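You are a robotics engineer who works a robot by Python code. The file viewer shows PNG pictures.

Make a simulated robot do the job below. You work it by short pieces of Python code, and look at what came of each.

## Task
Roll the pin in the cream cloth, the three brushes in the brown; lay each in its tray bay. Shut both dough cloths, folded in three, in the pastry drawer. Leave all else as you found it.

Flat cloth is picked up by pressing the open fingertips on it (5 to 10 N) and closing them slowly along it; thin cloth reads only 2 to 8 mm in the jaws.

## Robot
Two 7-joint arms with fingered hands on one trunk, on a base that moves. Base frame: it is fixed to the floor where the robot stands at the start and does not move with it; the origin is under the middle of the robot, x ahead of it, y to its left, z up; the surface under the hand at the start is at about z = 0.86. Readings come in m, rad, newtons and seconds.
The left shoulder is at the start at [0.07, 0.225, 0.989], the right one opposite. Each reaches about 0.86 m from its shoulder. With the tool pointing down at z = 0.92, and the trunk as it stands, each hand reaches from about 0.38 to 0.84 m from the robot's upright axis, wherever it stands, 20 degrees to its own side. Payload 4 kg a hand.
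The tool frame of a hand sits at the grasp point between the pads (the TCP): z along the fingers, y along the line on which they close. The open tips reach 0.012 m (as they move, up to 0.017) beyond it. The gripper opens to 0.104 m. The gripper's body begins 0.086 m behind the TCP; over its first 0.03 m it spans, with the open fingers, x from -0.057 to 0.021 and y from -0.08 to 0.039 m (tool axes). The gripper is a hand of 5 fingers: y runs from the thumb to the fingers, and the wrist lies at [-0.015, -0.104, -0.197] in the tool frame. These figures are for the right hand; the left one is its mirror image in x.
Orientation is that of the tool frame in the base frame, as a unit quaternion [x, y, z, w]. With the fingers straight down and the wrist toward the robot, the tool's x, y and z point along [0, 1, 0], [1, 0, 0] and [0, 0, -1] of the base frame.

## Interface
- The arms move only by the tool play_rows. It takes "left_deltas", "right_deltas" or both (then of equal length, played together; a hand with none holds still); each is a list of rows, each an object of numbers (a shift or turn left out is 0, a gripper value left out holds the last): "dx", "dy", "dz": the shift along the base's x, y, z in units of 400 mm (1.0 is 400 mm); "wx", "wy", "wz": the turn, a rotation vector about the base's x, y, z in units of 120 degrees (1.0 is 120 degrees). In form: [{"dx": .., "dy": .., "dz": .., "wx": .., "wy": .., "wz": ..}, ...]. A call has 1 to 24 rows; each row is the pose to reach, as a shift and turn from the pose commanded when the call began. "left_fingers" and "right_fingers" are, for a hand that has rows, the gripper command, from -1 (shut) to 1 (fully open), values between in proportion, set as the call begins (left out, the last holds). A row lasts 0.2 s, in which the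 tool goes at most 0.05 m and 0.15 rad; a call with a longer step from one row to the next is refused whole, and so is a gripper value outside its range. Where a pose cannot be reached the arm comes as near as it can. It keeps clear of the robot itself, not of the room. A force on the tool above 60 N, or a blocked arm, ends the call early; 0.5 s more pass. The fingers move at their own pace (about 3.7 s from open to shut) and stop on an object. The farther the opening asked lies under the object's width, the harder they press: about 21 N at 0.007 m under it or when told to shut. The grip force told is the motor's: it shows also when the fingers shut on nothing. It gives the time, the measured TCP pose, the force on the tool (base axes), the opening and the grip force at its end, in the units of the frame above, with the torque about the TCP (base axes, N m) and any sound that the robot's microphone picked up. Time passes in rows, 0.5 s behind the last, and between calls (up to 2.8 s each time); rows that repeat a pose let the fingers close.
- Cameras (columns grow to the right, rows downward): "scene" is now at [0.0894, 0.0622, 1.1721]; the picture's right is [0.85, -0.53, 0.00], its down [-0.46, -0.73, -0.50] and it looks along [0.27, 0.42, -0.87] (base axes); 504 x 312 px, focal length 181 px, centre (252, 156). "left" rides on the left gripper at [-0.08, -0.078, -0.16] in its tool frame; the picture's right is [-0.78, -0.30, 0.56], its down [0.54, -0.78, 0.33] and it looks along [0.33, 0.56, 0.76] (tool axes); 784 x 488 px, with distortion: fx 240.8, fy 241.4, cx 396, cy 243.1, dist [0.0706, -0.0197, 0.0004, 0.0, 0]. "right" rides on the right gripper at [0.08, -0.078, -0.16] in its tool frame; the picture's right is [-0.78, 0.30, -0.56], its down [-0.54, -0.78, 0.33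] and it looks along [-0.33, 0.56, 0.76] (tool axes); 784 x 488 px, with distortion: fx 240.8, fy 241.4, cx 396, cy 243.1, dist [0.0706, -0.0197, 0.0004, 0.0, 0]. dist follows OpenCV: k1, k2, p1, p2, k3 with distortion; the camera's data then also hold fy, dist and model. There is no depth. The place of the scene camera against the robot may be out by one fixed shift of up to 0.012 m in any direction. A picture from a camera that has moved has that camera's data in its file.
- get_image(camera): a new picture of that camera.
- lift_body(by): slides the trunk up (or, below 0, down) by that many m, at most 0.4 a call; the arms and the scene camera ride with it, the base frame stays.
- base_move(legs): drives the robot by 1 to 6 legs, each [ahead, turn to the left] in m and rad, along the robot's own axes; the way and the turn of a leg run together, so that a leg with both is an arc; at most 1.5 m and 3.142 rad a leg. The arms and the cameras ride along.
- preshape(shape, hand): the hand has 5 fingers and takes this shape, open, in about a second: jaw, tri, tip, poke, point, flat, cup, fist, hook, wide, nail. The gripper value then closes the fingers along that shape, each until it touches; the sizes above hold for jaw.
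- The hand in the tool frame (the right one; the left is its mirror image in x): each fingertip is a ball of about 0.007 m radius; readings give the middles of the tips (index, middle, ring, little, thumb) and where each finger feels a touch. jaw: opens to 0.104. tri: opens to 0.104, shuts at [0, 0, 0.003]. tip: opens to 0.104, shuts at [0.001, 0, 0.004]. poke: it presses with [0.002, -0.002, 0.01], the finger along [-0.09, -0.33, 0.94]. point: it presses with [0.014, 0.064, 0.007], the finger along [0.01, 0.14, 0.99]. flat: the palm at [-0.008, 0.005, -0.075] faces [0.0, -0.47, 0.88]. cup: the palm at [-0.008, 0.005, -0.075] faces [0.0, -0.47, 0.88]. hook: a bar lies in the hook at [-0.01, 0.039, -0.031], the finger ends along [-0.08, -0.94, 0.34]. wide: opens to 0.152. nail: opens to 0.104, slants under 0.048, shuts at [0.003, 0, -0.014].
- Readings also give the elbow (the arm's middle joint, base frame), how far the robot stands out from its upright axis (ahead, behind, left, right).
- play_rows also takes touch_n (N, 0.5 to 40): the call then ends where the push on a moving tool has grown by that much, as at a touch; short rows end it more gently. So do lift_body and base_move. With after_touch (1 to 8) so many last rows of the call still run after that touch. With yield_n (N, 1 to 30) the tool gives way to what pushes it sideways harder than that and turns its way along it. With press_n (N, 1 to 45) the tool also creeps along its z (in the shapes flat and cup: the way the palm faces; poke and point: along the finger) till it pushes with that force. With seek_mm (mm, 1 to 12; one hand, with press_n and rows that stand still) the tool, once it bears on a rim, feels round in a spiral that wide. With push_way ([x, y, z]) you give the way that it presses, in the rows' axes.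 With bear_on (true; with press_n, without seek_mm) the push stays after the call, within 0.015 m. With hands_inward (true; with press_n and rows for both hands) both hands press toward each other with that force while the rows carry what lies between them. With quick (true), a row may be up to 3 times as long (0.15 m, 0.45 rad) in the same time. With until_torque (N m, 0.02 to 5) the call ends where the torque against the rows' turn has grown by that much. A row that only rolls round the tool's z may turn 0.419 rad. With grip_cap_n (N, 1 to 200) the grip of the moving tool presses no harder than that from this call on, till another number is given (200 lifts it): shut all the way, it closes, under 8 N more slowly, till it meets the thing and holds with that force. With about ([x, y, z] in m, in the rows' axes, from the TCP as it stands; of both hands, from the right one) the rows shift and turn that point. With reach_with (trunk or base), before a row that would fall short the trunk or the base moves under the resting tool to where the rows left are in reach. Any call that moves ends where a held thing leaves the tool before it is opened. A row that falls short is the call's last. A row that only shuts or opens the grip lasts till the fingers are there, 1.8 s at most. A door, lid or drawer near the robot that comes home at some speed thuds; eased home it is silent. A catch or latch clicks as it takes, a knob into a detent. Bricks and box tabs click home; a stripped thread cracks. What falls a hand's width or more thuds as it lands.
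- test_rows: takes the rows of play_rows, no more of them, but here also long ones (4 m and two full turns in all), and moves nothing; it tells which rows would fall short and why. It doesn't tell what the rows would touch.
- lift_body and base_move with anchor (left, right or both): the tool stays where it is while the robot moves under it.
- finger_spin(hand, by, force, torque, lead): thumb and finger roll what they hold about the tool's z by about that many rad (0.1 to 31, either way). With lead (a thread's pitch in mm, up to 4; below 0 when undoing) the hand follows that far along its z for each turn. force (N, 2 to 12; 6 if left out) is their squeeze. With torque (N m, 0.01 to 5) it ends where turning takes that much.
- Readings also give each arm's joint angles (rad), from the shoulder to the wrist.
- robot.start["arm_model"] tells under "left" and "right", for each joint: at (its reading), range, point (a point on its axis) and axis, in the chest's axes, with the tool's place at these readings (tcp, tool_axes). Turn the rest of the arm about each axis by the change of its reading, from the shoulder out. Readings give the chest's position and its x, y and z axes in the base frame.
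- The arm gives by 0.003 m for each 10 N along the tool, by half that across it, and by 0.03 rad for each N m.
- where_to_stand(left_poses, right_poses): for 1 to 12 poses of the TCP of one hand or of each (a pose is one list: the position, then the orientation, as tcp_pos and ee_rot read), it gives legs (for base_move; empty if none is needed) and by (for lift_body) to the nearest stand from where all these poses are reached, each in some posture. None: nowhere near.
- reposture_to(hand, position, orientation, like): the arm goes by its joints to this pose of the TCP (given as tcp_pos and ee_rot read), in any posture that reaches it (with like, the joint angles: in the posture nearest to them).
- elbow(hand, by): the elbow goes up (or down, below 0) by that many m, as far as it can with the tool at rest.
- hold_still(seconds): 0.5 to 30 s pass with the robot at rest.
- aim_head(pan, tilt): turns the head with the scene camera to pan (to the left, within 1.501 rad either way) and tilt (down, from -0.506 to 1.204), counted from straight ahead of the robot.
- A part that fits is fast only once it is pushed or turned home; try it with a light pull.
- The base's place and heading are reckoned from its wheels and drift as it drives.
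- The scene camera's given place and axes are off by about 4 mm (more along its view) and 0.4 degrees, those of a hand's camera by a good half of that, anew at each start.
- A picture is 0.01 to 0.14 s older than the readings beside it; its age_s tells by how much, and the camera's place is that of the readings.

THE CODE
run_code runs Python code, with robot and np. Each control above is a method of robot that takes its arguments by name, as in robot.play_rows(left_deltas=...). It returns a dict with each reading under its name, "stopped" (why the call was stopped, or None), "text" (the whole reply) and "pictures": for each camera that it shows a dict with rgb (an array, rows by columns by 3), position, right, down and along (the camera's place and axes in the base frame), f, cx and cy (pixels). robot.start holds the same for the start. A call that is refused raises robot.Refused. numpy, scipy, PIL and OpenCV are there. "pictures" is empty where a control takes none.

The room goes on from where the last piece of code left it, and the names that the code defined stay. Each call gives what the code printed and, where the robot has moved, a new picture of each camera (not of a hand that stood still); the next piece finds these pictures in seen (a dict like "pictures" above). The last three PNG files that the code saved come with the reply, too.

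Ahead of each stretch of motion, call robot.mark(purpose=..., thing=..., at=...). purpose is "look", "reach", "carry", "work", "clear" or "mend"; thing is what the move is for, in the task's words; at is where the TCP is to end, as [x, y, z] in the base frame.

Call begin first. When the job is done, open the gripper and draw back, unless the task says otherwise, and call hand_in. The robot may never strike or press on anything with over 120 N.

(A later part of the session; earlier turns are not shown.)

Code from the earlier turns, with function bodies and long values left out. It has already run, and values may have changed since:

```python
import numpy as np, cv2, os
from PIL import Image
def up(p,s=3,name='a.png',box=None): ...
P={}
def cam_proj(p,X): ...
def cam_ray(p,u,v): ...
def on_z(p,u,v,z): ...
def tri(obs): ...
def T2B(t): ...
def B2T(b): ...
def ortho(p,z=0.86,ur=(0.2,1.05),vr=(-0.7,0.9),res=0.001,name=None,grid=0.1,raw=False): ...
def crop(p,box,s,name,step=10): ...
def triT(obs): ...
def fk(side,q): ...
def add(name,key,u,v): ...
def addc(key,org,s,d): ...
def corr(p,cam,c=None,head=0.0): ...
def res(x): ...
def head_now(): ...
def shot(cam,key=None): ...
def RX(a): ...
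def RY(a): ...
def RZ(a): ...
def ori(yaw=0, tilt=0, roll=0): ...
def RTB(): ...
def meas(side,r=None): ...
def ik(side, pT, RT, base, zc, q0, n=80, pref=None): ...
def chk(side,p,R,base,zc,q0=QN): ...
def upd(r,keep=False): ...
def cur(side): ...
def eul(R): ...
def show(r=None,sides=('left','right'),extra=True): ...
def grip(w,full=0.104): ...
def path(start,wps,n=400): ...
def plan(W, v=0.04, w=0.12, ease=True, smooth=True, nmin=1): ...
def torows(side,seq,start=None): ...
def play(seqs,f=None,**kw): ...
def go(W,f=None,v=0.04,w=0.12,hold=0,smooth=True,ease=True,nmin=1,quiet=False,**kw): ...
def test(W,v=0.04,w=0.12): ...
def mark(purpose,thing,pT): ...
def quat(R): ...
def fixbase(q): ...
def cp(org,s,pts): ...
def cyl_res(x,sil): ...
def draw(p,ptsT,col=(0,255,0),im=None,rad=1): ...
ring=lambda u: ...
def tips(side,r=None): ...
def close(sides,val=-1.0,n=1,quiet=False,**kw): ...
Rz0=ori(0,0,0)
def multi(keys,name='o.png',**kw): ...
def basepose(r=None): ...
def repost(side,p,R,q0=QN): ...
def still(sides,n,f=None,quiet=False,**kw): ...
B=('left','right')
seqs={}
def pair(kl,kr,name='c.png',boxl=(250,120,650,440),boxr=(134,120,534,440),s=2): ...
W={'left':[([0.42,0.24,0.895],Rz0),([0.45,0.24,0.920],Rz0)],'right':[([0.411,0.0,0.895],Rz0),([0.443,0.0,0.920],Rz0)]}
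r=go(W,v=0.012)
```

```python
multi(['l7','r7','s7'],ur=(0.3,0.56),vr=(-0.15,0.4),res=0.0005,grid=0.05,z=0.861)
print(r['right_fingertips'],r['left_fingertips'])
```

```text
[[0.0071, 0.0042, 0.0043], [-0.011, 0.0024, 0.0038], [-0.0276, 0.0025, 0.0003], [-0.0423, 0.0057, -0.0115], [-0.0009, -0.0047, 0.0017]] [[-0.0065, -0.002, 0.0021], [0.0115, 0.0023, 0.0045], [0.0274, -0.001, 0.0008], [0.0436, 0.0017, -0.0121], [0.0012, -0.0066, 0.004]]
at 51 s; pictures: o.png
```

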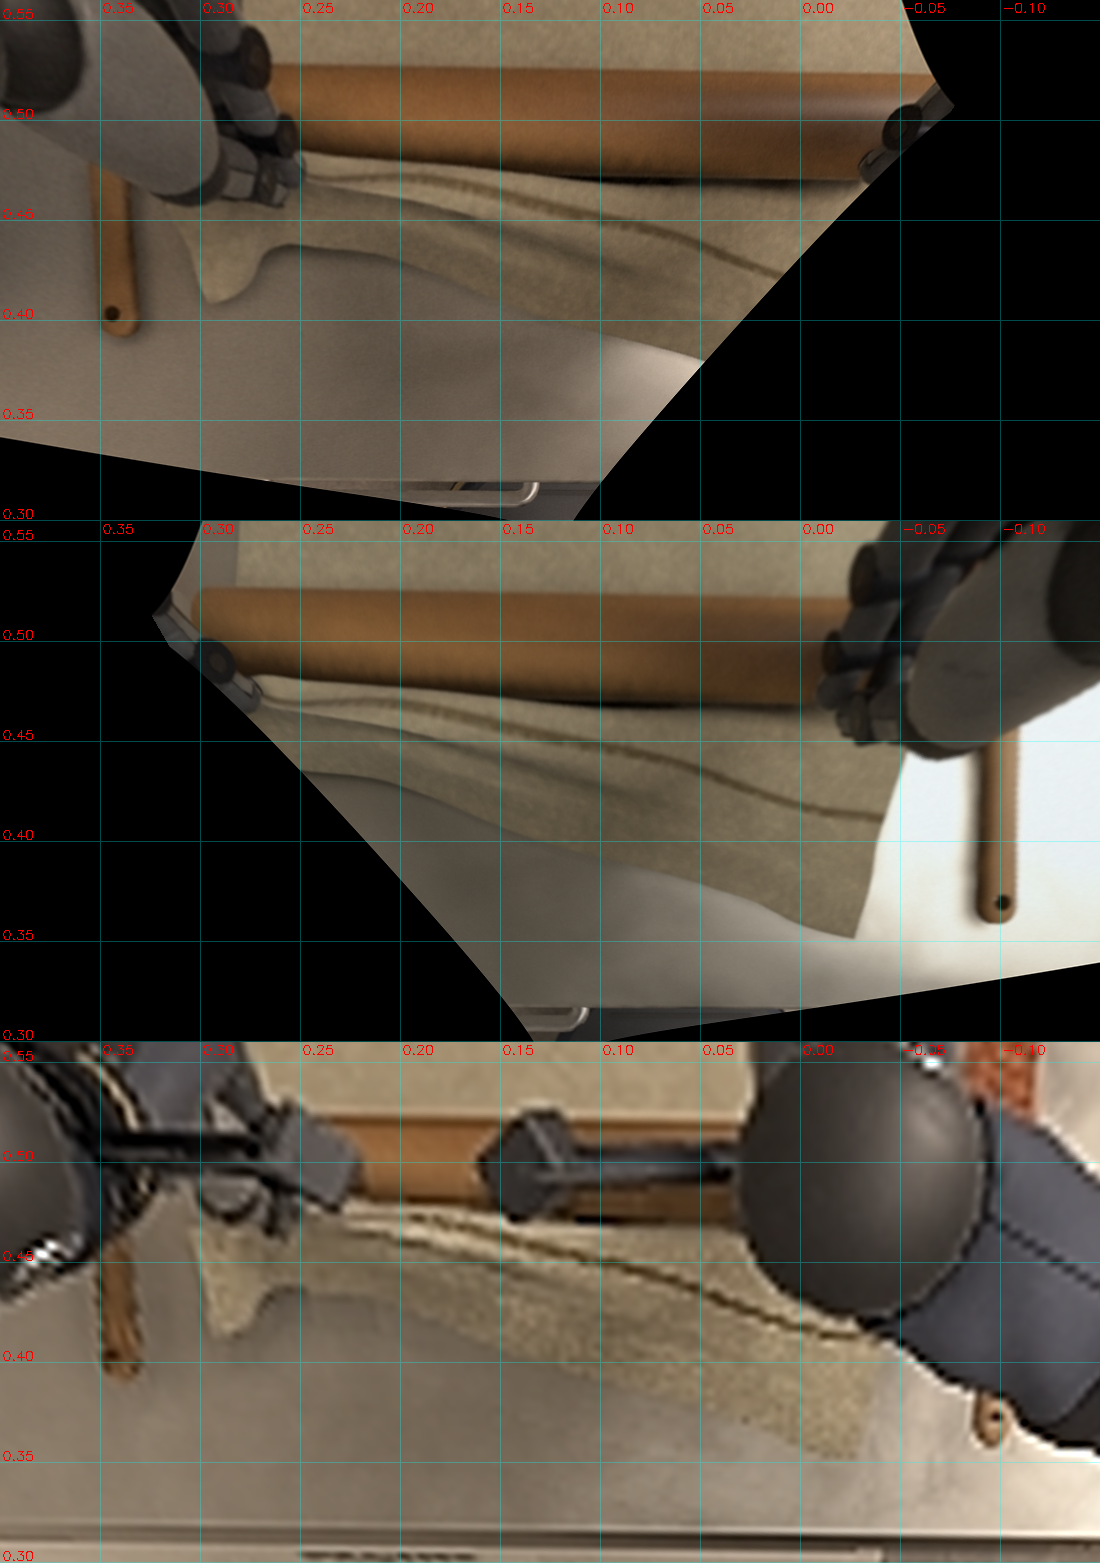

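```python
mark('mend','the right pinch on the cream cloth that slipped',[0.405,0.012,0.872])
Rr=ori(-6,0,0)
r=go({'right':[([0.412,0.010,0.905],Rr),([0.405,0.012,0.876],Rr)]},f={'right':grip(0.046)},v=0.008)
r=still(('right',),7,press_n=9)
print(tips('right'))
p,R=cur('right'); yv=R[:,1]
r=play({'right':[(p+yv*0.016*min(1,(i+1)/8),R) for i in range(12)]},{'right':-1},press_n=9); show()
print(r['right_fingertips'])
shot('right','r7');shot('left','l7')
pair('l7','r7',boxl=(384,0,784,320))
```

```text
t 53.2 stopped None base [-0.011  0.004] -0.002 zc 1.2679
  right [0.4059 0.0126 0.8742] ytr [-5.8  0.   0.2] F [-0.4  0.4 -0.6] w 0.0449 g 0.0 el [ 0.22 -0.28  0.98] q [ 0.48  0.21 -1.17  1.97 -0.09 -1.76  1.24]
   > right joints allow a turn about the tool's z of: [0.524, -4.538]
t 54.8 stopped None base [-0.011  0.004] -0.002 zc 1.268
  right [0.406  0.0132 0.8719] ytr [-5.7 -0.   0.4] F [-0.  -0.7  8.3] w 0.0464 g 0.1 el [ 0.22 -0.28  0.98] q [ 0.47  0.22 -1.17  1.96 -0.1  -1.74  1.25]
   > left_mean force: [0.72, 0.58, -0.36]
   > right_mean force: [0.74, -0.65, 7.71]
   > right_touch: [[0.009, 0.0323, 0.0115], -, -, -, -]
   > right joints allow a turn about the tool's z of: [0.524, -4.538]
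[[ 0.4362  0.0163  0.8677]
 [ 0.4346 -0.0011  0.8685]
 [ 0.4334 -0.0184  0.8718]
 [ 0.4333 -0.0318  0.8835]
 [ 0.3754  0.0165  0.869 ]]
t 57.6 stopped None base [-0.011  0.004] -0.002 zc 1.268
  left [0.4487 0.2403 0.9158] ytr [-0.1 -0.2  0. ] F [ 1.1  0.2 -0.6] w 0.0 g 20.8 el [0.14 0.49 1.09] q [ 0.35  0.98 -0.71  2.21  0.44 -1.3   0.96]
  right [0.4217 0.0126 0.8727] ytr [-5.7  0.1  0.5] F [-1.  -0.3  8.5] w 0.0 g 21.3 el [ 0.22 -0.28  0.98] q [ 0.49  0.21 -1.14  1.93 -0.08 -1.72  1.23]
   > left_mean force: [0.8, 0.75, -0.27]
   > right_mean force: [-0.15, -0.85, 8.89]
   > right joints allow a turn about the tool's z of: [0.524, -4.363]
[[0.0053, 0.003, 0.0036], [-0.0125, 0.0027, 0.0042], [-0.0278, 0.0004, -0.001], [-0.0432, 0.0012, -0.0119], [-0.0008, -0.01, 0.0044]]
at 58 s; pictures: scene, right, c.png
```

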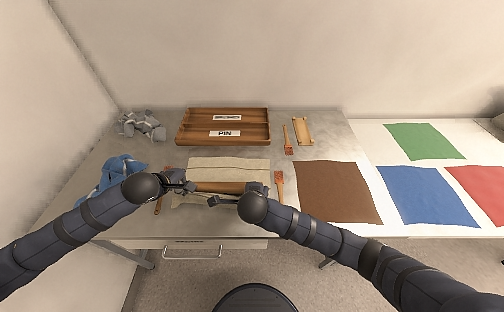

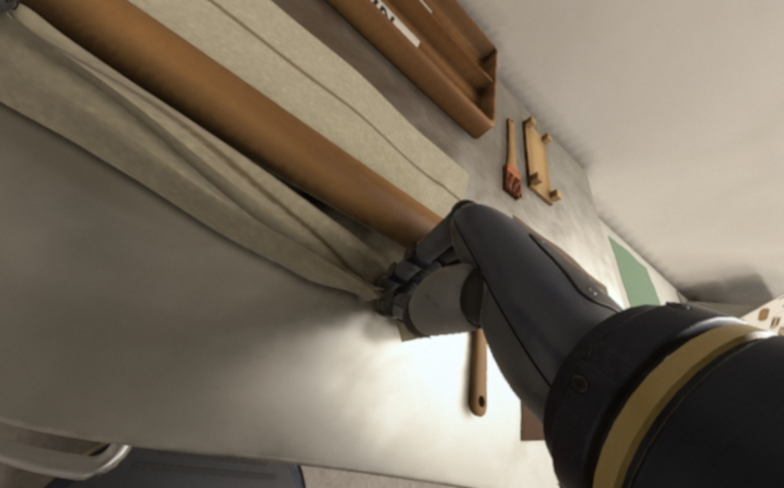

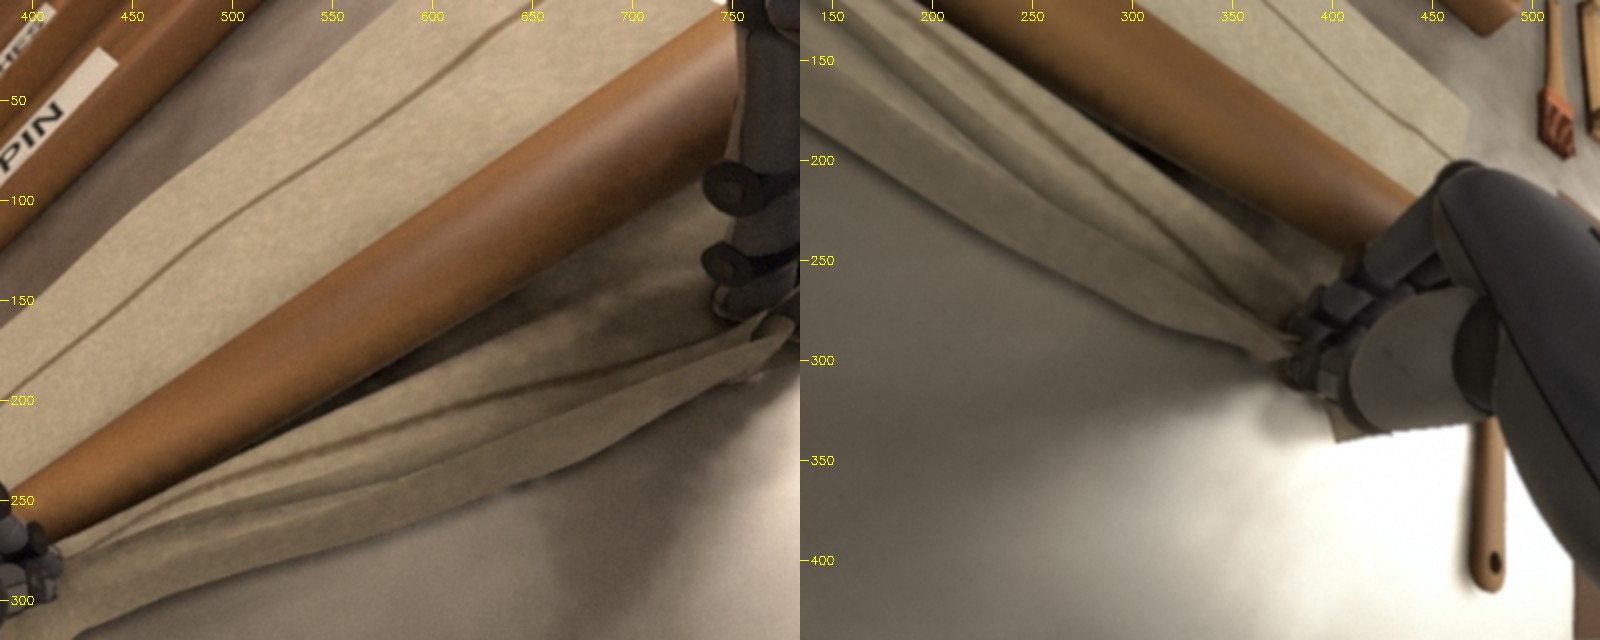

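```python
mark('work','lift the edge of the cream cloth over the pin',[0.52,-0.004,0.919])
r=go({'right':[([0.436,0.006,0.898],ori(-3)),([0.462,-0.003,0.920],Rz0)]},v=0.012)
if r['right_grasp_force']>10:
    r=go({'left':[([0.48,0.24,0.924],Rz0),([0.52,0.24,0.921],Rz0)],'right':[([0.485,-0.004,0.924],Rz0),([0.522,-0.004,0.921],Rz0)]},v=0.012)
shot('right','r7');shot('left','l7');shot('scene','s7')
pair('l7','r7',boxl=(330,40,784,400),boxr=(0,40,454,400),s=1.8)
crop(P['s7'],(150,130,310,250),8,'c2.png');
```

```text
t 59.5 stopped None base [-0.011  0.004] -0.002 zc 1.2679
  right [ 0.4616 -0.004   0.9167] ytr [-0.4 -0.3 -0.4] F [-0.6  1.1 -0.5] w 0.0 g 20.0 el [ 0.25 -0.29  1.  ] q [ 0.6   0.24 -1.04  1.94  0.08 -1.72  1.06]
   > right joints allow a turn about the tool's z of: [0.524, -4.189]
t 61.4 stopped None base [-0.011  0.004] -0.002 zc 1.2684
  left [0.5187 0.24   0.9172] ytr [ 0.3 -0.2  0. ] F [ 0.6 -1.7  0.5] w 0.0 g 21.3 el [0.19 0.46 1.08] q [ 0.51  0.84 -0.72  1.98  0.5  -1.28  0.83]
  right [ 0.5217 -0.0052  0.9179] ytr [-0.4 -0.3 -0.4] F [-0.9  0.5  3.9] w 0.0 g 20.6 el [ 0.27 -0.28  1.02] q [ 0.69  0.21 -0.99  1.75  0.15 -1.61  1.  ]
   > left joints allow a turn about the tool's z of: [3.665, -1.047]
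   > right joints allow a turn about the tool's z of: [0.698, -3.665]
at 62 s; pictures: scene, right, left, c.png, c2.png
```

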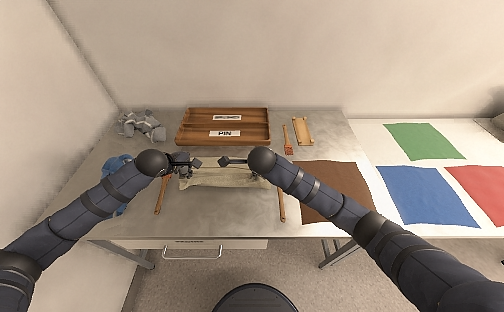

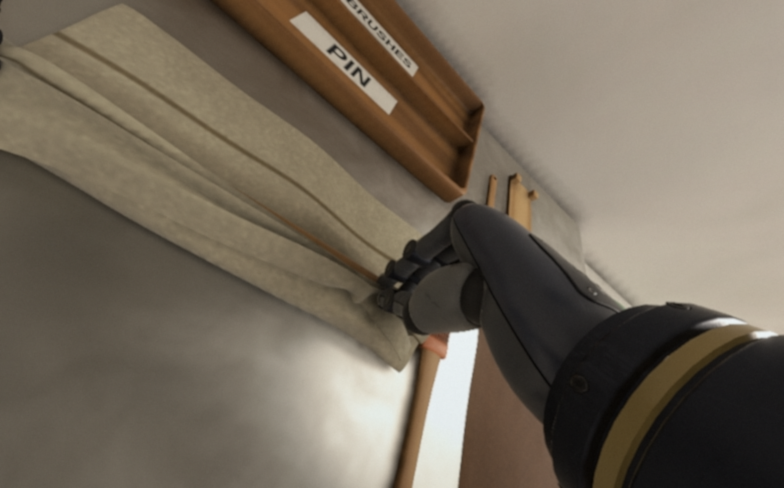

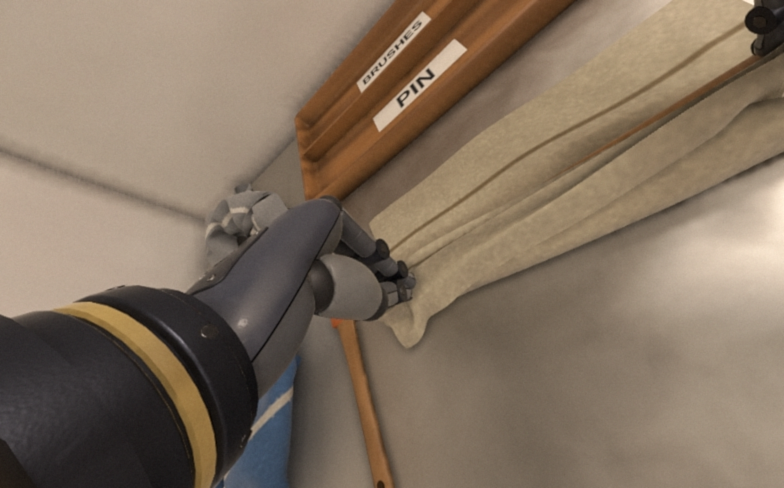

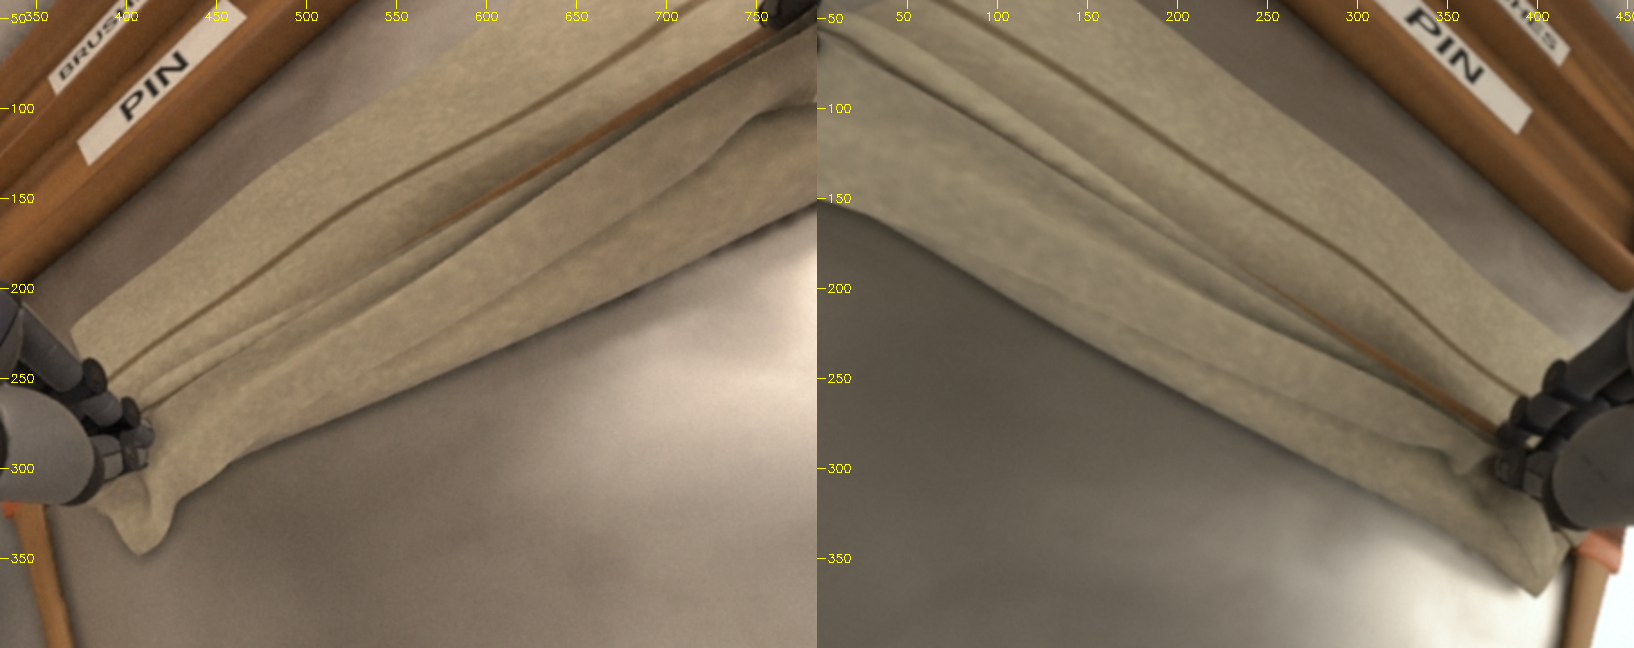

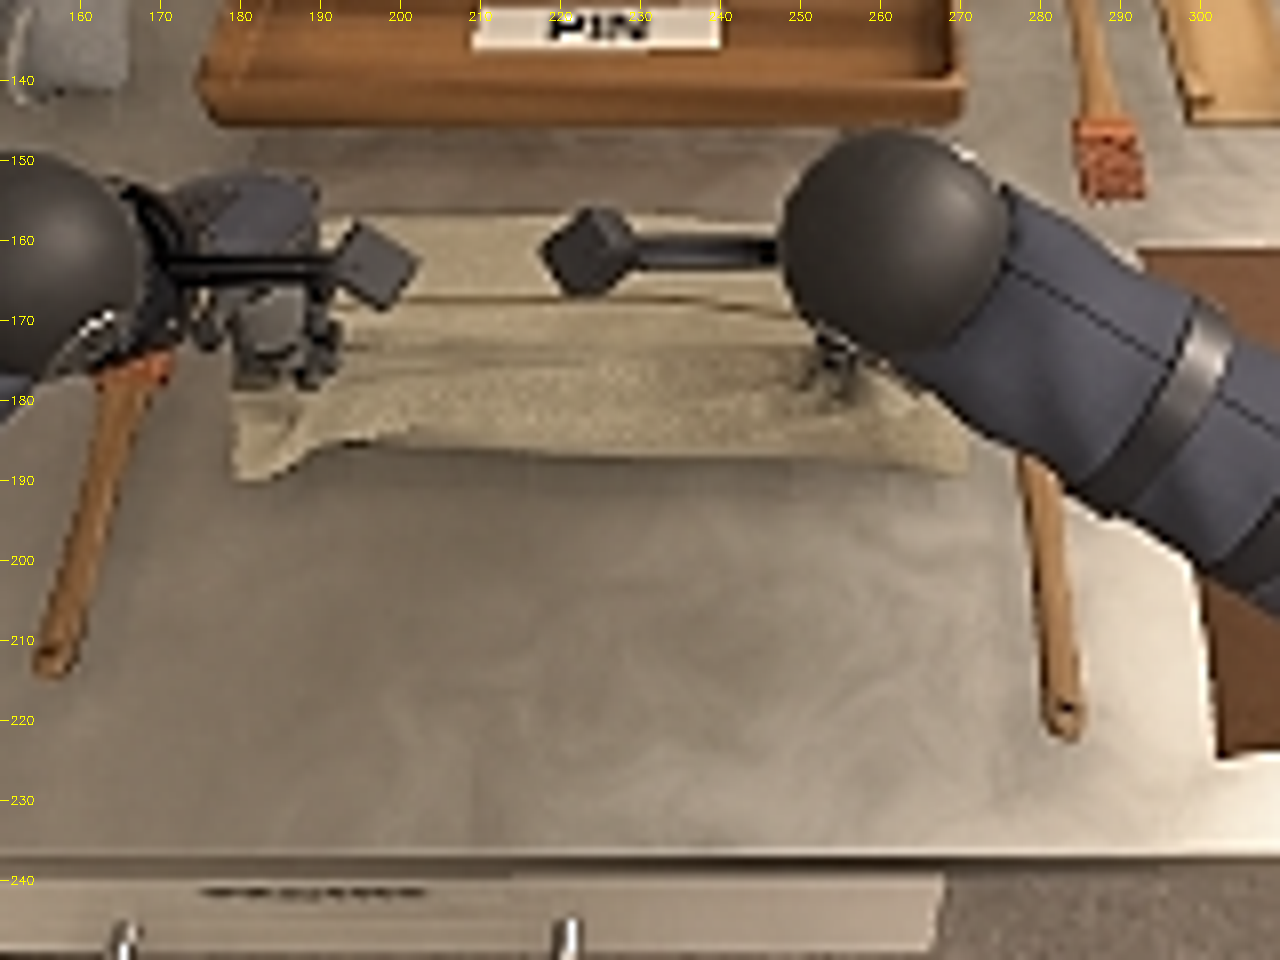

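```python
multi(['l7','r7','s7'],ur=(0.42,0.70),vr=(-0.15,0.4),res=0.0005,grid=0.05,z=0.885)
print(r['right_fingertips'],r['left_fingertips'])
```

```text
[[0.0069, 0.004, 0.0051], [-0.0123, 0.0019, 0.0025], [-0.0278, 0.0004, -0.001], [-0.0432, 0.0012, -0.0119], [-0.0001, -0.0071, 0.0028]] [[-0.007, -0.0011, 0.003], [0.0115, 0.0023, 0.0045], [0.0274, -0.001, 0.0008], [0.0436, 0.0017, -0.0121], [0.0007, -0.0056, 0.0029]]
at 62 s; pictures: o.png
```

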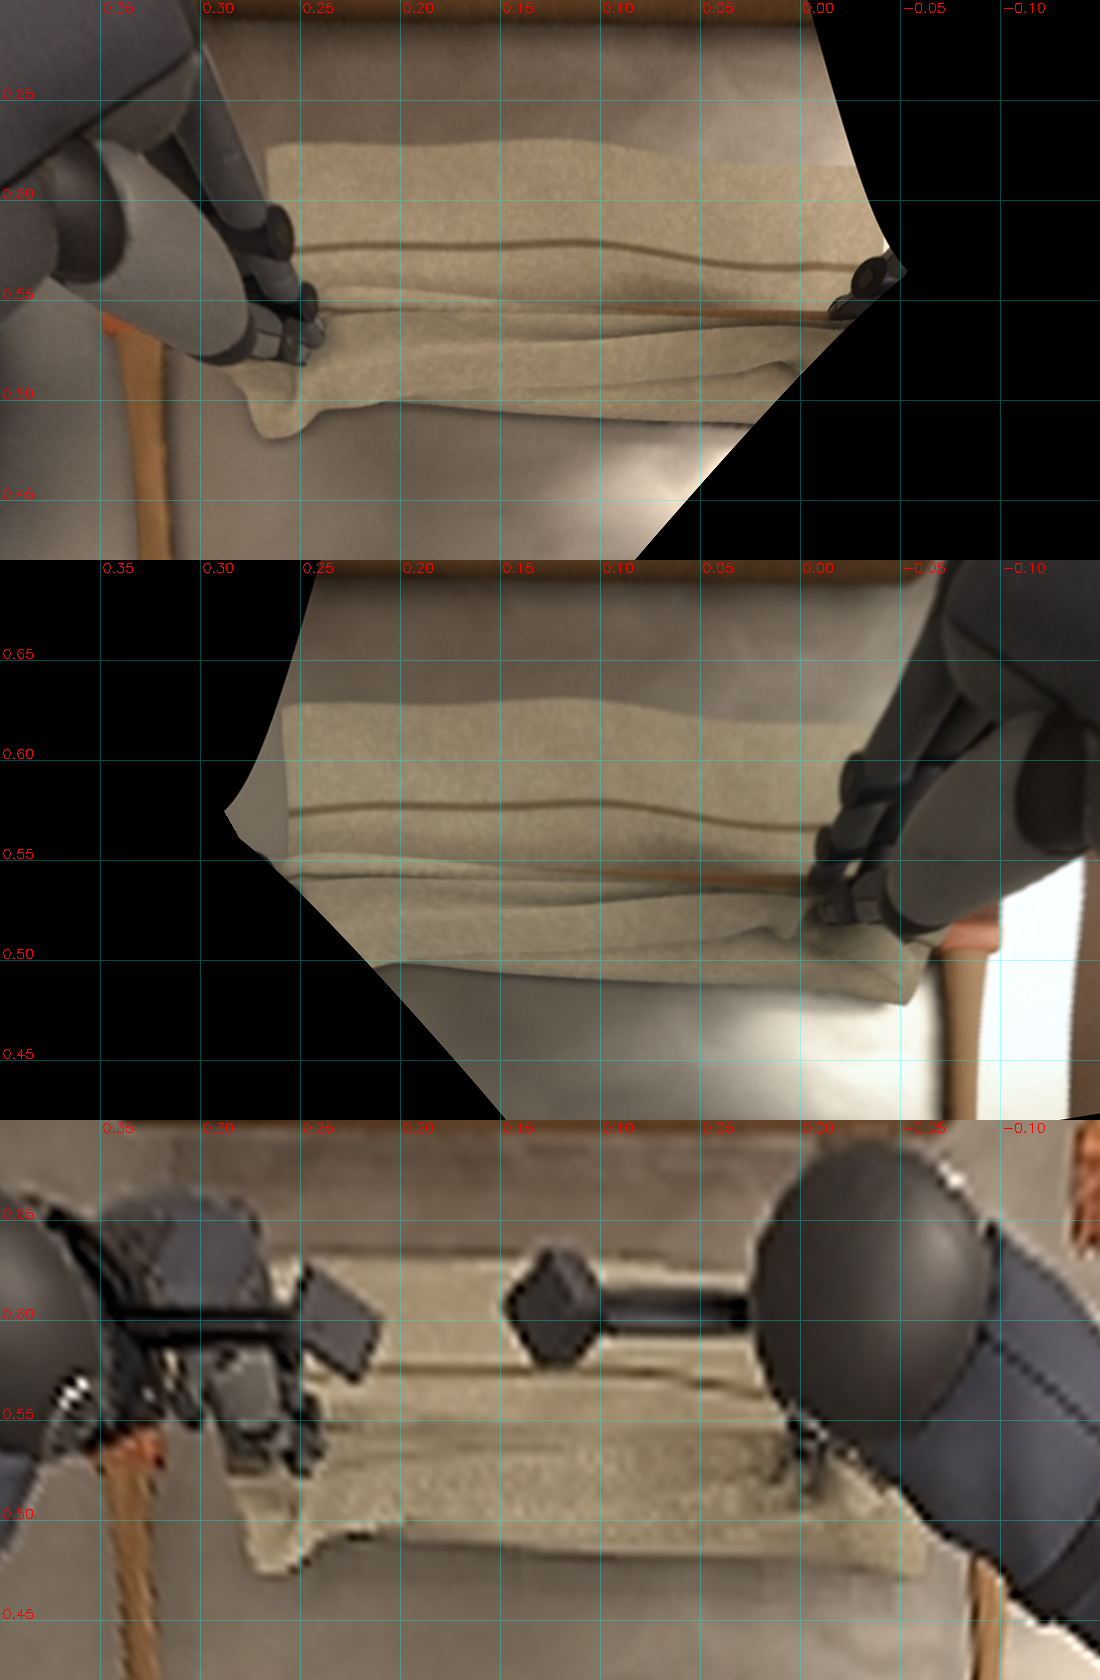

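```python
mark('work','bring the flap down the far side of the pin',[0.578,-0.004,0.904])
r=go({'left':[([0.553,0.24,0.918],Rz0),([0.582,0.24,0.904],Rz0)],'right':[([0.553,-0.004,0.918],Rz0),([0.580,-0.004,0.904],Rz0)]},v=0.011)
shot('right','r7');shot('left','l7');shot('scene','s7')
multi(['l7','r7'],ur=(0.46,0.72),vr=(-0.15,0.4),res=0.0004,grid=0.05,z=0.885)
```

```text
t 63.4 stopped None base [-0.011  0.004] -0.002 zc 1.2683
  left [0.581  0.2401 0.8995] ytr [ 0.3 -0.2  0. ] F [ 0.5 -1.   1.4] w 0.0 g 20.8 el [0.22 0.43 1.07] q [ 0.61  0.72 -0.75  1.71  0.51 -1.21  0.71]
  right [ 0.58   -0.0056  0.9004] ytr [-0.4 -0.3 -0.4] F [-0.8  2.6  1.8] w 0.0 g 21.2 el [ 0.29 -0.26  1.04] q [ 0.75  0.16 -0.96  1.5   0.18 -1.45  0.93]
   > left joints allow a turn about the tool's z of: [2.443, -1.396]
   > right joints allow a turn about the tool's z of: [1.222, -2.269]
at 63 s; pictures: scene, right, left, o.png
```

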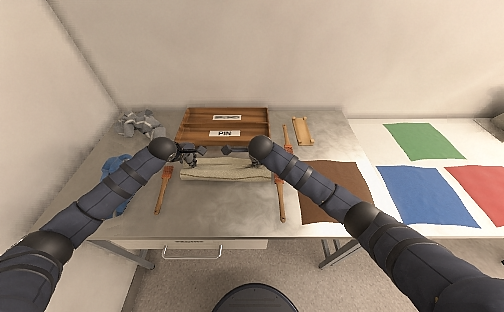

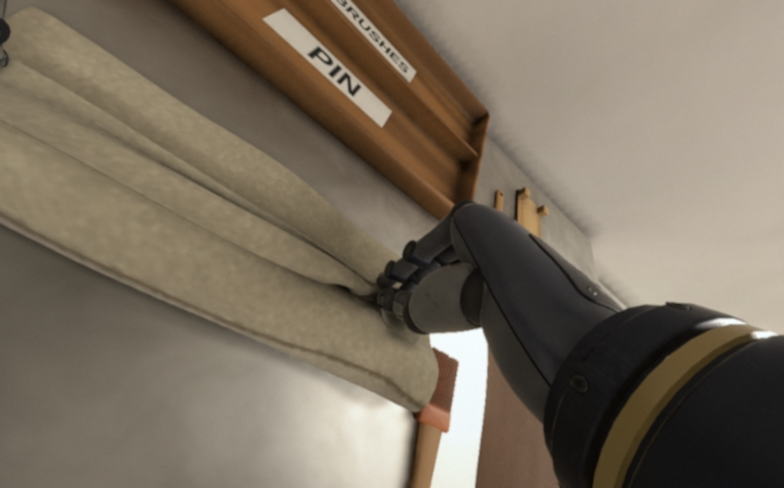

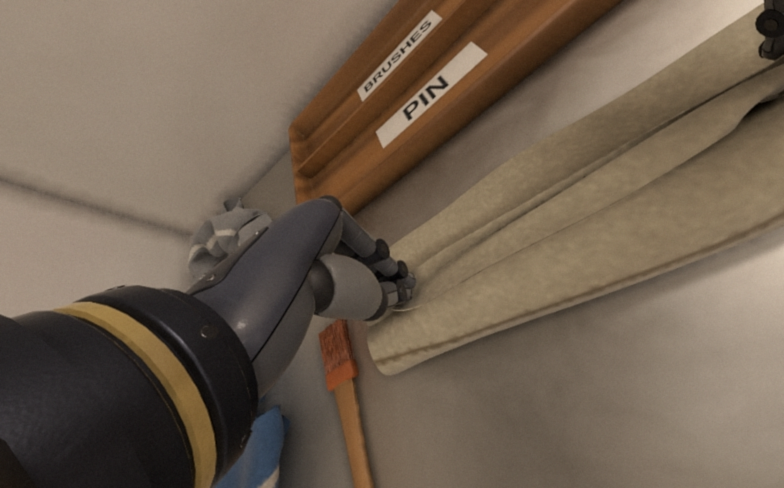

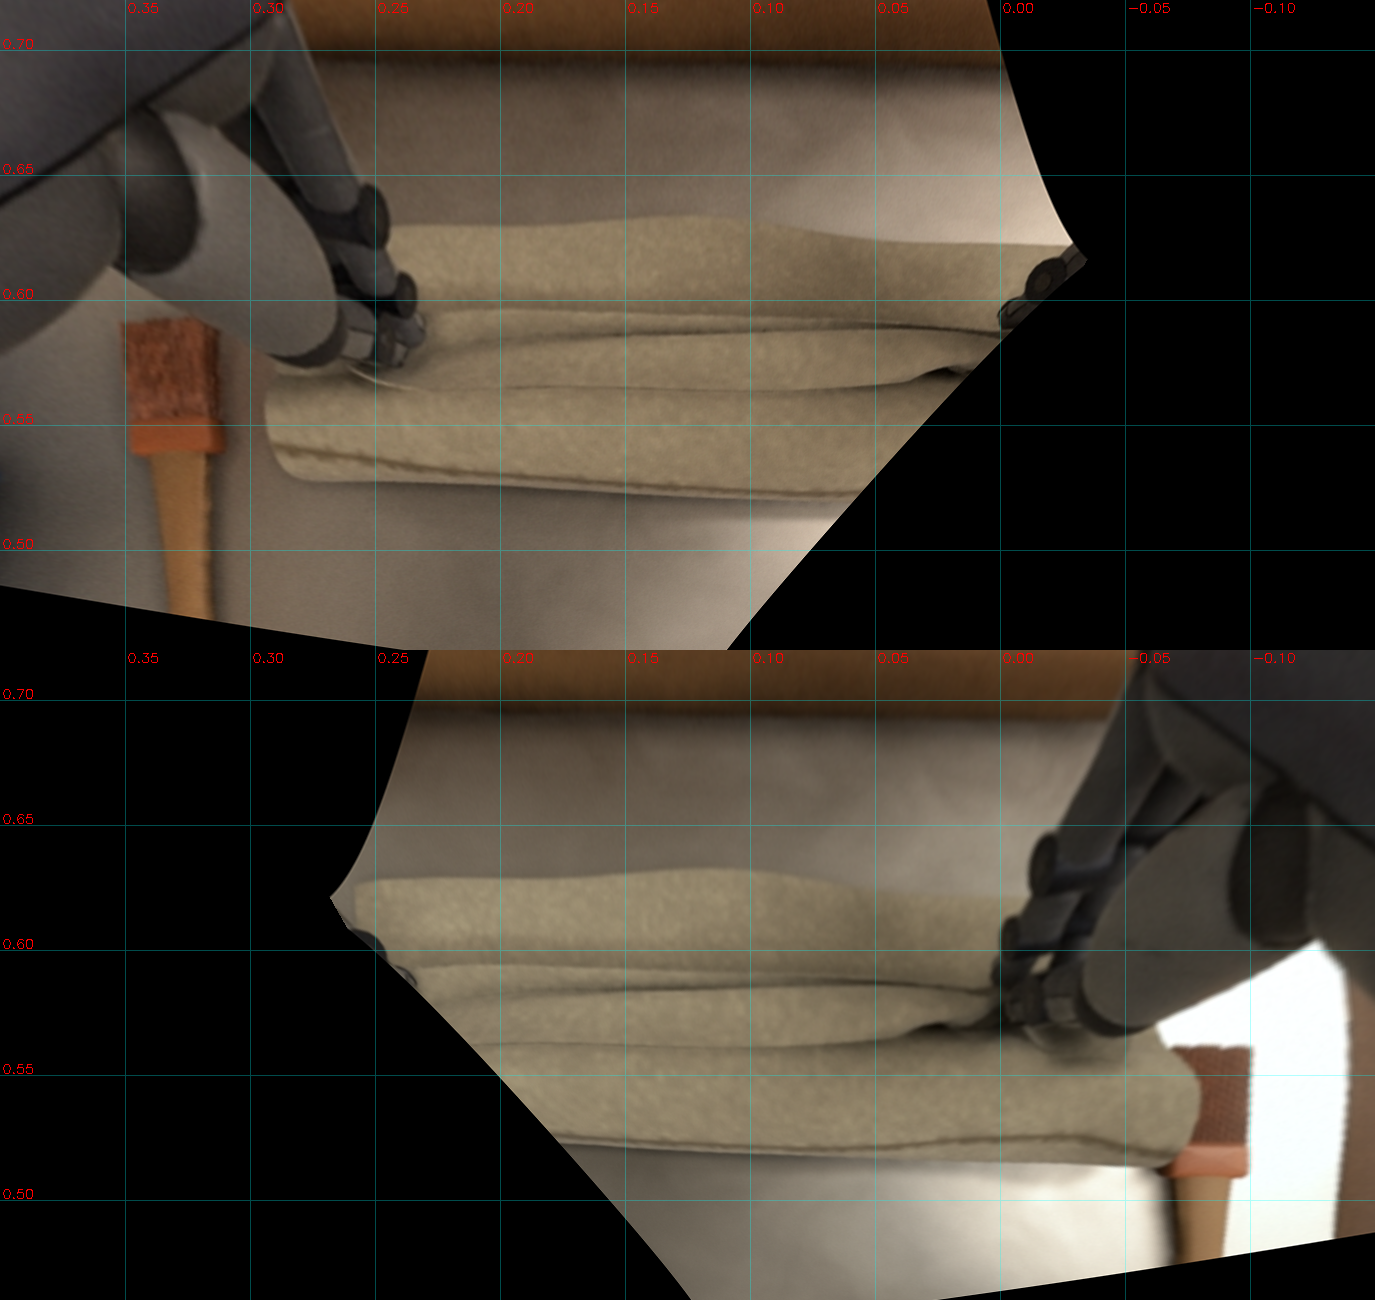

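```python
mark('clear','the flap of the cream cloth',[0.595,-0.004,0.94])
seqs={}
for s in B:
    p,R=cur(s); seqs[s]=[(p+[0.012*min(1,(i+1)/4),0,0],R) for i in range(5)]
r=play(seqs,{'left':grip(0.026),'right':grip(0.026)}); show()
Rf=ori(0,28,0)
mark('reach','the pin in the cream cloth, with flat hands',[0.50,0.008,0.94])
r=go({'left':[([0.597,0.24,0.935],Rz0),([0.50,0.228,0.945],Rf)],'right':[([0.595,-0.004,0.935],Rz0),([0.50,0.006,0.945],Rf)]},v=0.025)
for s in B: upd(robot.preshape(shape='flat',hand=s),keep=True)
show()
for s in B: print(tips(s)-meas(s)[0])
shot('right','r8');shot('left','l8');shot('scene','s8')
multi(['l8','r8'],ur=(0.46,0.72),vr=(-0.15,0.4),res=0.0004,grid=0.05,z=0.885)
```

```text
t 64.8 stopped None base [-0.011  0.004] -0.002 zc 1.2676
  left [0.5931 0.2404 0.8993] ytr [ 0.3 -0.2  0. ] F [-0.5 -0.5 -1.1] w 0.0261 g 0.1 el [0.23 0.43 1.07] q [ 0.65  0.7  -0.77  1.66  0.52 -1.19  0.7 ]
  right [ 0.5922 -0.0058  0.8999] ytr [-0.4 -0.3 -0.5] F [-0.1  0.   0.8] w 0.0269 g 0.0 el [ 0.3  -0.26  1.04] q [ 0.78  0.15 -0.97  1.45  0.2  -1.42  0.93]
   > left joints allow a turn about the tool's z of: [2.269, -2.618]
   > right joints allow a turn about the tool's z of: [1.222, -2.094]
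t 66.7 stopped None base [-0.011  0.004] -0.002 zc 1.2684
  left [0.4993 0.2282 0.9411] ytr [ 0.3 27.9 -0.2] F [ 2.7  1.1 -2.2] w 0.0261 g 0.1 el [0.11 0.47 1.06] q [ 0.13  0.89 -0.64  2.21 -0.21 -1.    1.16]
  right [0.4995 0.0048 0.9416] ytr [-0.6 27.9  0. ] F [-0.3 -0.9  0.6] w 0.0269 g 0.0 el [ 0.23 -0.3   1.  ] q [ 0.55  0.28 -1.21  1.96 -0.45 -1.5   1.22]
   > left joints allow a turn about the tool's z of: [1.047, -1.92]
   > right joints allow a turn about the tool's z of: [0.873, -5.061]
t 68.5 stopped None base [-0.011  0.004] -0.002 zc 1.2683
  left [0.4995 0.2283 0.9407] ytr [ 0.4 27.8 -0.2] F [ 2.  -0.1 -0.4] w 0.0 g 0.2 el [0.11 0.47 1.06] q [ 0.13  0.89 -0.65  2.21 -0.21 -1.01  1.15]
  right [0.5    0.0048 0.9418] ytr [-0.5 27.8 -0.1] F [-0.2 -1.1  1.4] w 0.0959 g 0.1 el [ 0.23 -0.3   1.  ] q [ 0.55  0.28 -1.21  1.96 -0.45 -1.5   1.22]
[[ 0.0735 -0.0102  0.0622]
 [ 0.0841  0.01    0.0668]
 [ 0.0742  0.0333  0.0667]
 [ 0.049   0.0554  0.0665]
 [ 0.0279 -0.0402  0.0679]]
[[ 0.0714  0.0106  0.0605]
 [ 0.0834 -0.0116  0.064 ]
 [ 0.0712 -0.0329  0.0585]
 [ 0.0482 -0.0546  0.062 ]
 [ 0.0264  0.045   0.0661]]
at 68 s; pictures: scene, right, left, o.png
```

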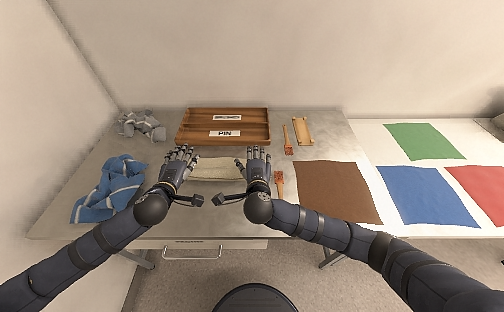

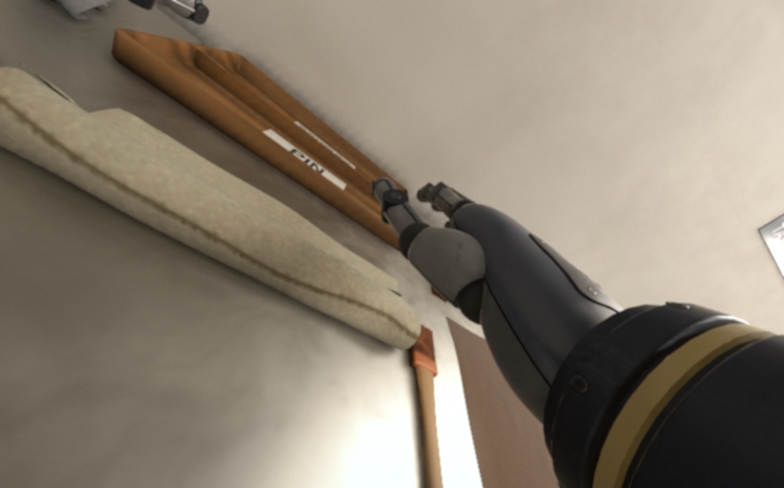

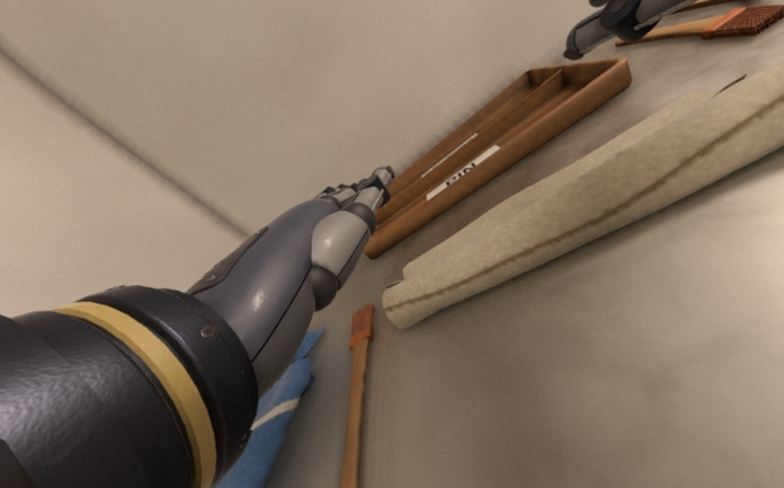

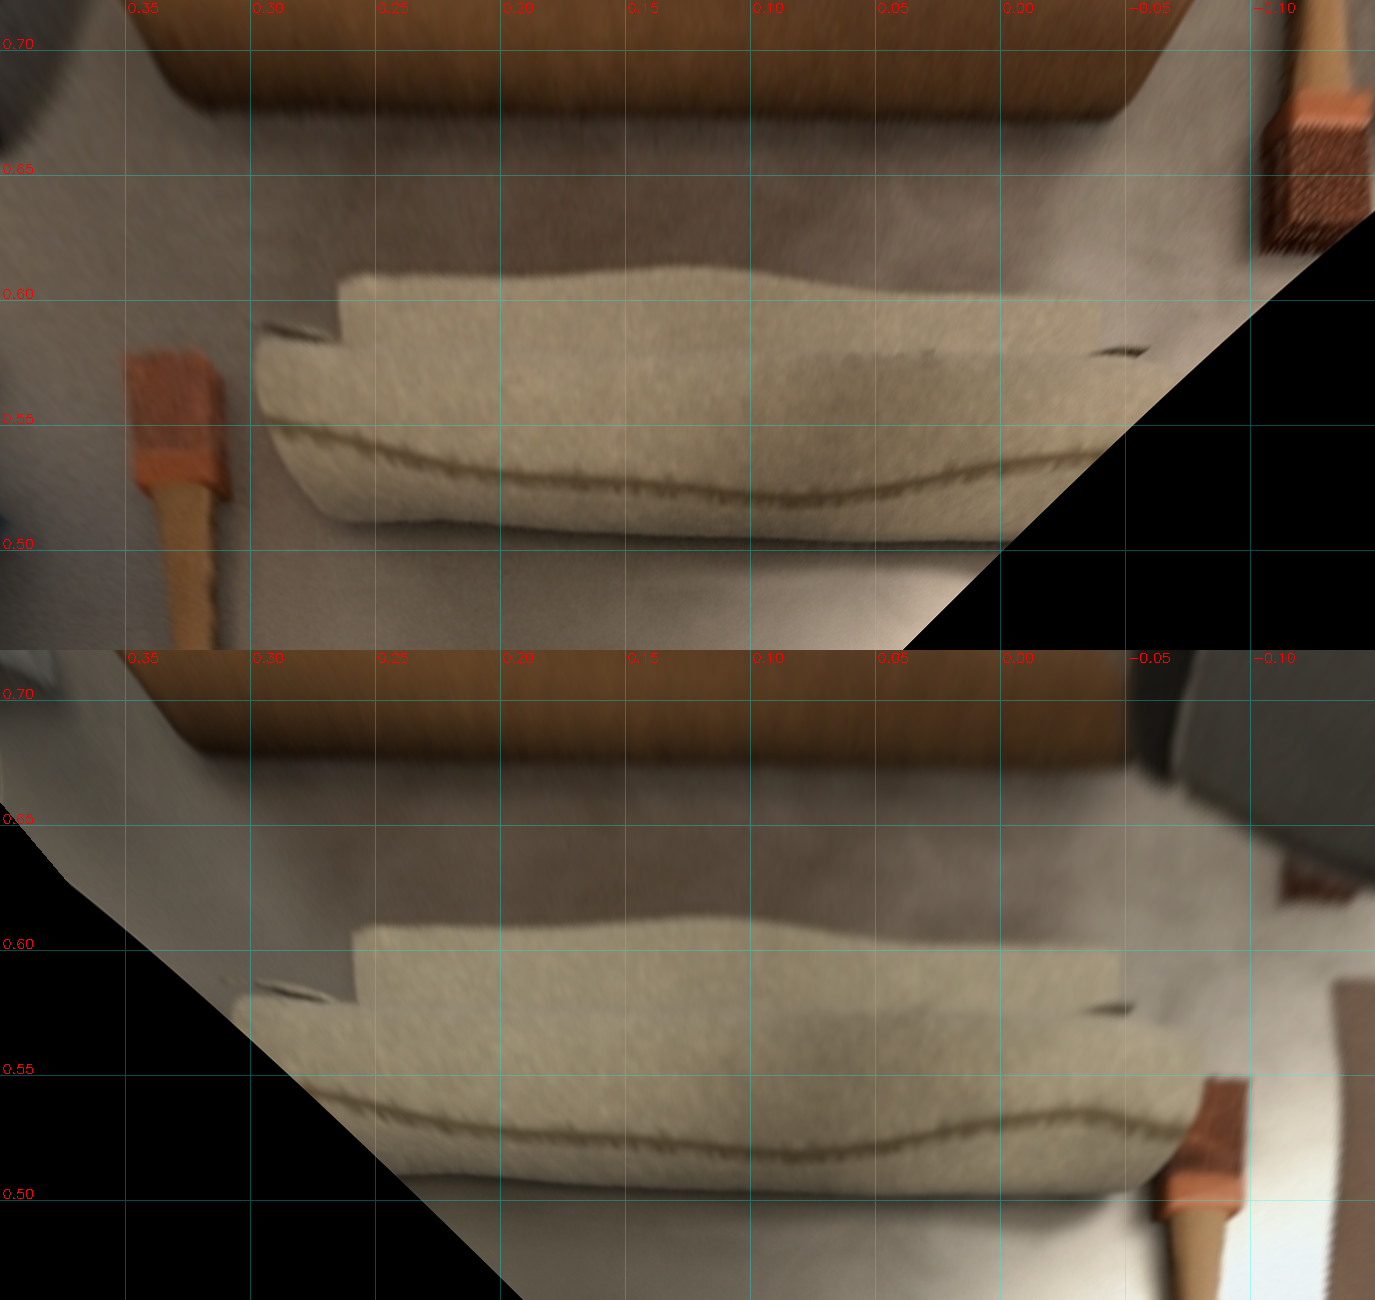

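```python
Rf=ori(0,31,0)
mark('reach','the pin in the cream cloth, with flat hands',[0.484,0.008,0.848])
W={'left':[([0.494,0.226,0.856],Rf)],'right':[([0.484,0.008,0.858],Rf)]}
test(W)
r=go(W,v=0.025)
r=still(B,7,press_n=5)
for s in B: print(tips(s))
```

```text
TEST 4 every row is in reach
left fingertips at the last pose, as now bent (base frame): [[0.463, 0.387, 0.918], [0.466, 0.41, 0.923], [0.45, 0.429, 0.922], [0.419, 0.441, 0.921], [0.43, 0.345, 0.922]]
right fingertips at the last pose, as now bent (base frame): [[0.516, 0.195, 0.918], [0.536, 0.178, 0.924], [0.531, 0.155, 0.916], [0.515, 0.126, 0.92], [0.462, 0.214, 0.922]]
t 69.9 stopped None base [-0.011  0.004] -0.002 zc 1.2684
  left [0.4938 0.2259 0.8513] ytr [ 0.3 31.  -0.3] F [ 0.2 -0.8  0.3] w 0.0 g 0.0 el [0.07 0.44 1.02] q [-0.02  0.76 -0.66  1.98 -0.58 -0.78  1.35]
  right [0.4836 0.0064 0.8537] ytr [-0.1 30.9 -0.1] F [-0.9 -0.8 -0.1] w 0.0 g 0.1 el [ 0.2  -0.3   0.98] q [ 0.44  0.3  -1.32  1.77 -0.67 -1.34  1.45]
   > left joints allow a turn about the tool's z of: [1.745, -1.92]
   > right joints allow a turn about the tool's z of: [1.047, -2.094]
t 71.8 stopped None base [-0.011  0.004] -0.002 zc 1.2683
  left [0.4942 0.2264 0.8379] ytr [ 0.4 31.1 -0.3] F [ 0.8 -0.6  1.5] w 0.0 g 0.2 el [0.07 0.44 1.02] q [-0.03  0.74 -0.66  1.93 -0.62 -0.75  1.37]
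  right [0.4837 0.0068 0.8393] ytr [-0.1 30.9 -0.1] F [-0.8 -0.8 -0.4] w 0.0 g 0.1 el [ 0.2  -0.3   0.98] q [ 0.43  0.29 -1.32  1.72 -0.69 -1.31  1.48]
   > left_mean force: [0.63, -0.46, 0.56]
   > right_mean force: [-0.76, -1.27, -0.52]
   > left joints allow a turn about the tool's z of: [5.411, -1.745]
   > right joints allow a turn about the tool's z of: [1.047, -2.094]
[[0.5647 0.2152 0.9094]
 [0.5744 0.2364 0.9094]
 [0.5645 0.2597 0.9086]
 [0.5394 0.2818 0.907 ]
 [0.5182 0.1863 0.9074]]
[[ 0.5542  0.0187  0.9094]
 [ 0.5643 -0.0041  0.9107]
 [ 0.5553 -0.0265  0.91  ]
 [ 0.53   -0.048   0.9097]
 [ 0.5086  0.0466  0.9088]]
at 72 s; pictures: scene, right, left
```

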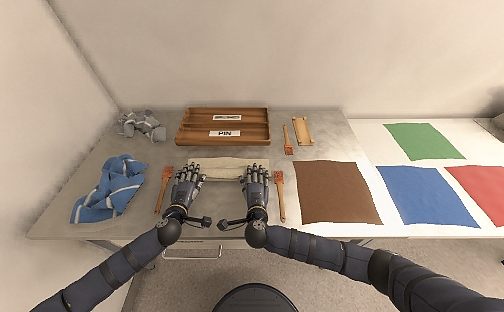

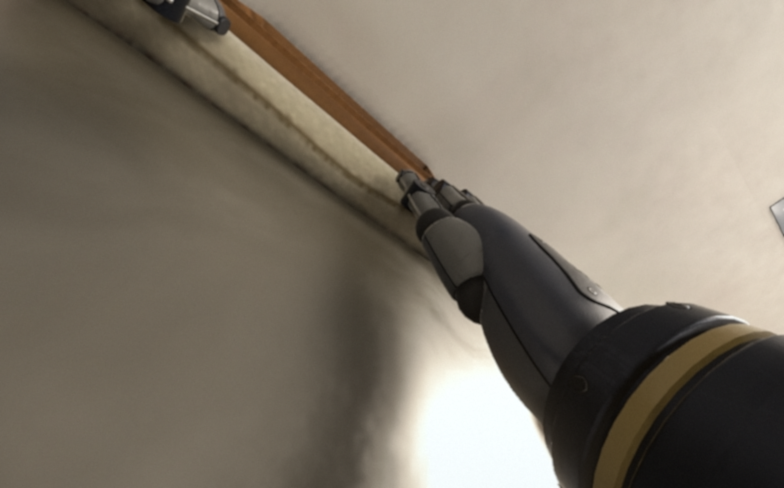

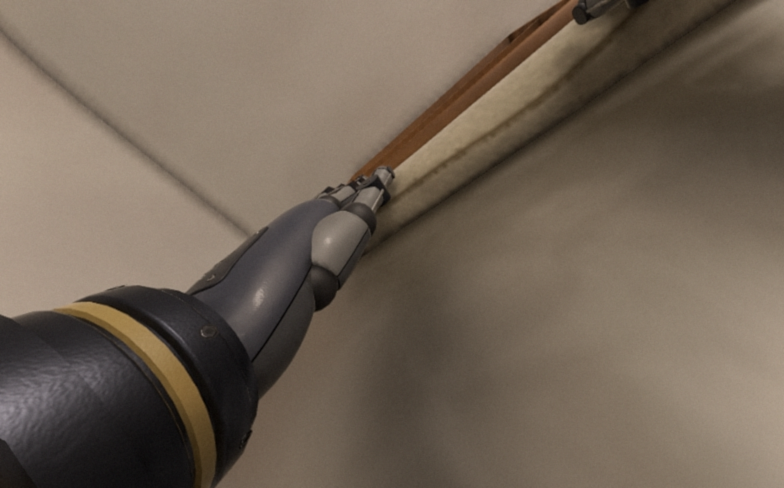

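```python
mark('work','roll the pin in the cream cloth',[0.604,0.007,0.836])
seqs={}
prof=[0,0,0]+list(np.cumsum([0.5]+[1]*11+[0.5])/12)
for s in B:
    p,R=cur(s); seqs[s]=[(p+[0.12*a,0,0],R) for a in prof]
r=play(seqs,press_n=5); show()
for s in B: print(tips(s))
shot('right','r8');shot('left','l8');shot('scene','s8')
pair('l8','r8',boxl=(330,0,784,330),boxr=(0,0,454,330),s=1.8)
crop(P['s8'],(150,120,310,220),8,'c2.png');
```

```text
t 75.5 stopped None base [-0.011  0.004] -0.002 zc 1.2684
  left [0.6134 0.2249 0.8434] ytr [ 0.6 31.6 -1.1] F [-0.5 -1.   6.8] w 0.0959 g 0.1 el [0.16 0.4  1.01] q [ 0.3   0.6  -0.7   1.58 -0.42 -0.61  1.23]
  right [0.6038 0.0069 0.8412] ytr [-0.7 31.4  0.7] F [-2.3 -0.7  8.8] w 0.0 g 0.1 el [ 0.25 -0.27  1.  ] q [ 0.6   0.18 -1.2   1.37 -0.57 -1.05  1.47]
   > right_touch: [-, -, -, -, [0.0353, 0.0363, -0.0486]]
   > left joints allow a turn about the tool's z of: [5.585, -2.094]
   > right joints allow a turn about the tool's z of: [0.873, -1.745]
[[0.6818 0.2143 0.9155]
 [0.6928 0.2354 0.9156]
 [0.684  0.2595 0.9152]
 [0.658  0.281  0.9123]
 [0.637  0.1846 0.9128]]
[[ 0.6725  0.0169  0.9061]
 [ 0.6838 -0.0051  0.9132]
 [ 0.6747 -0.0274  0.9122]
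 [ 0.6494 -0.0489  0.9113]
 [ 0.6276  0.047   0.9111]]
at 76 s; pictures: scene, right, left, c.png, c2.png
```

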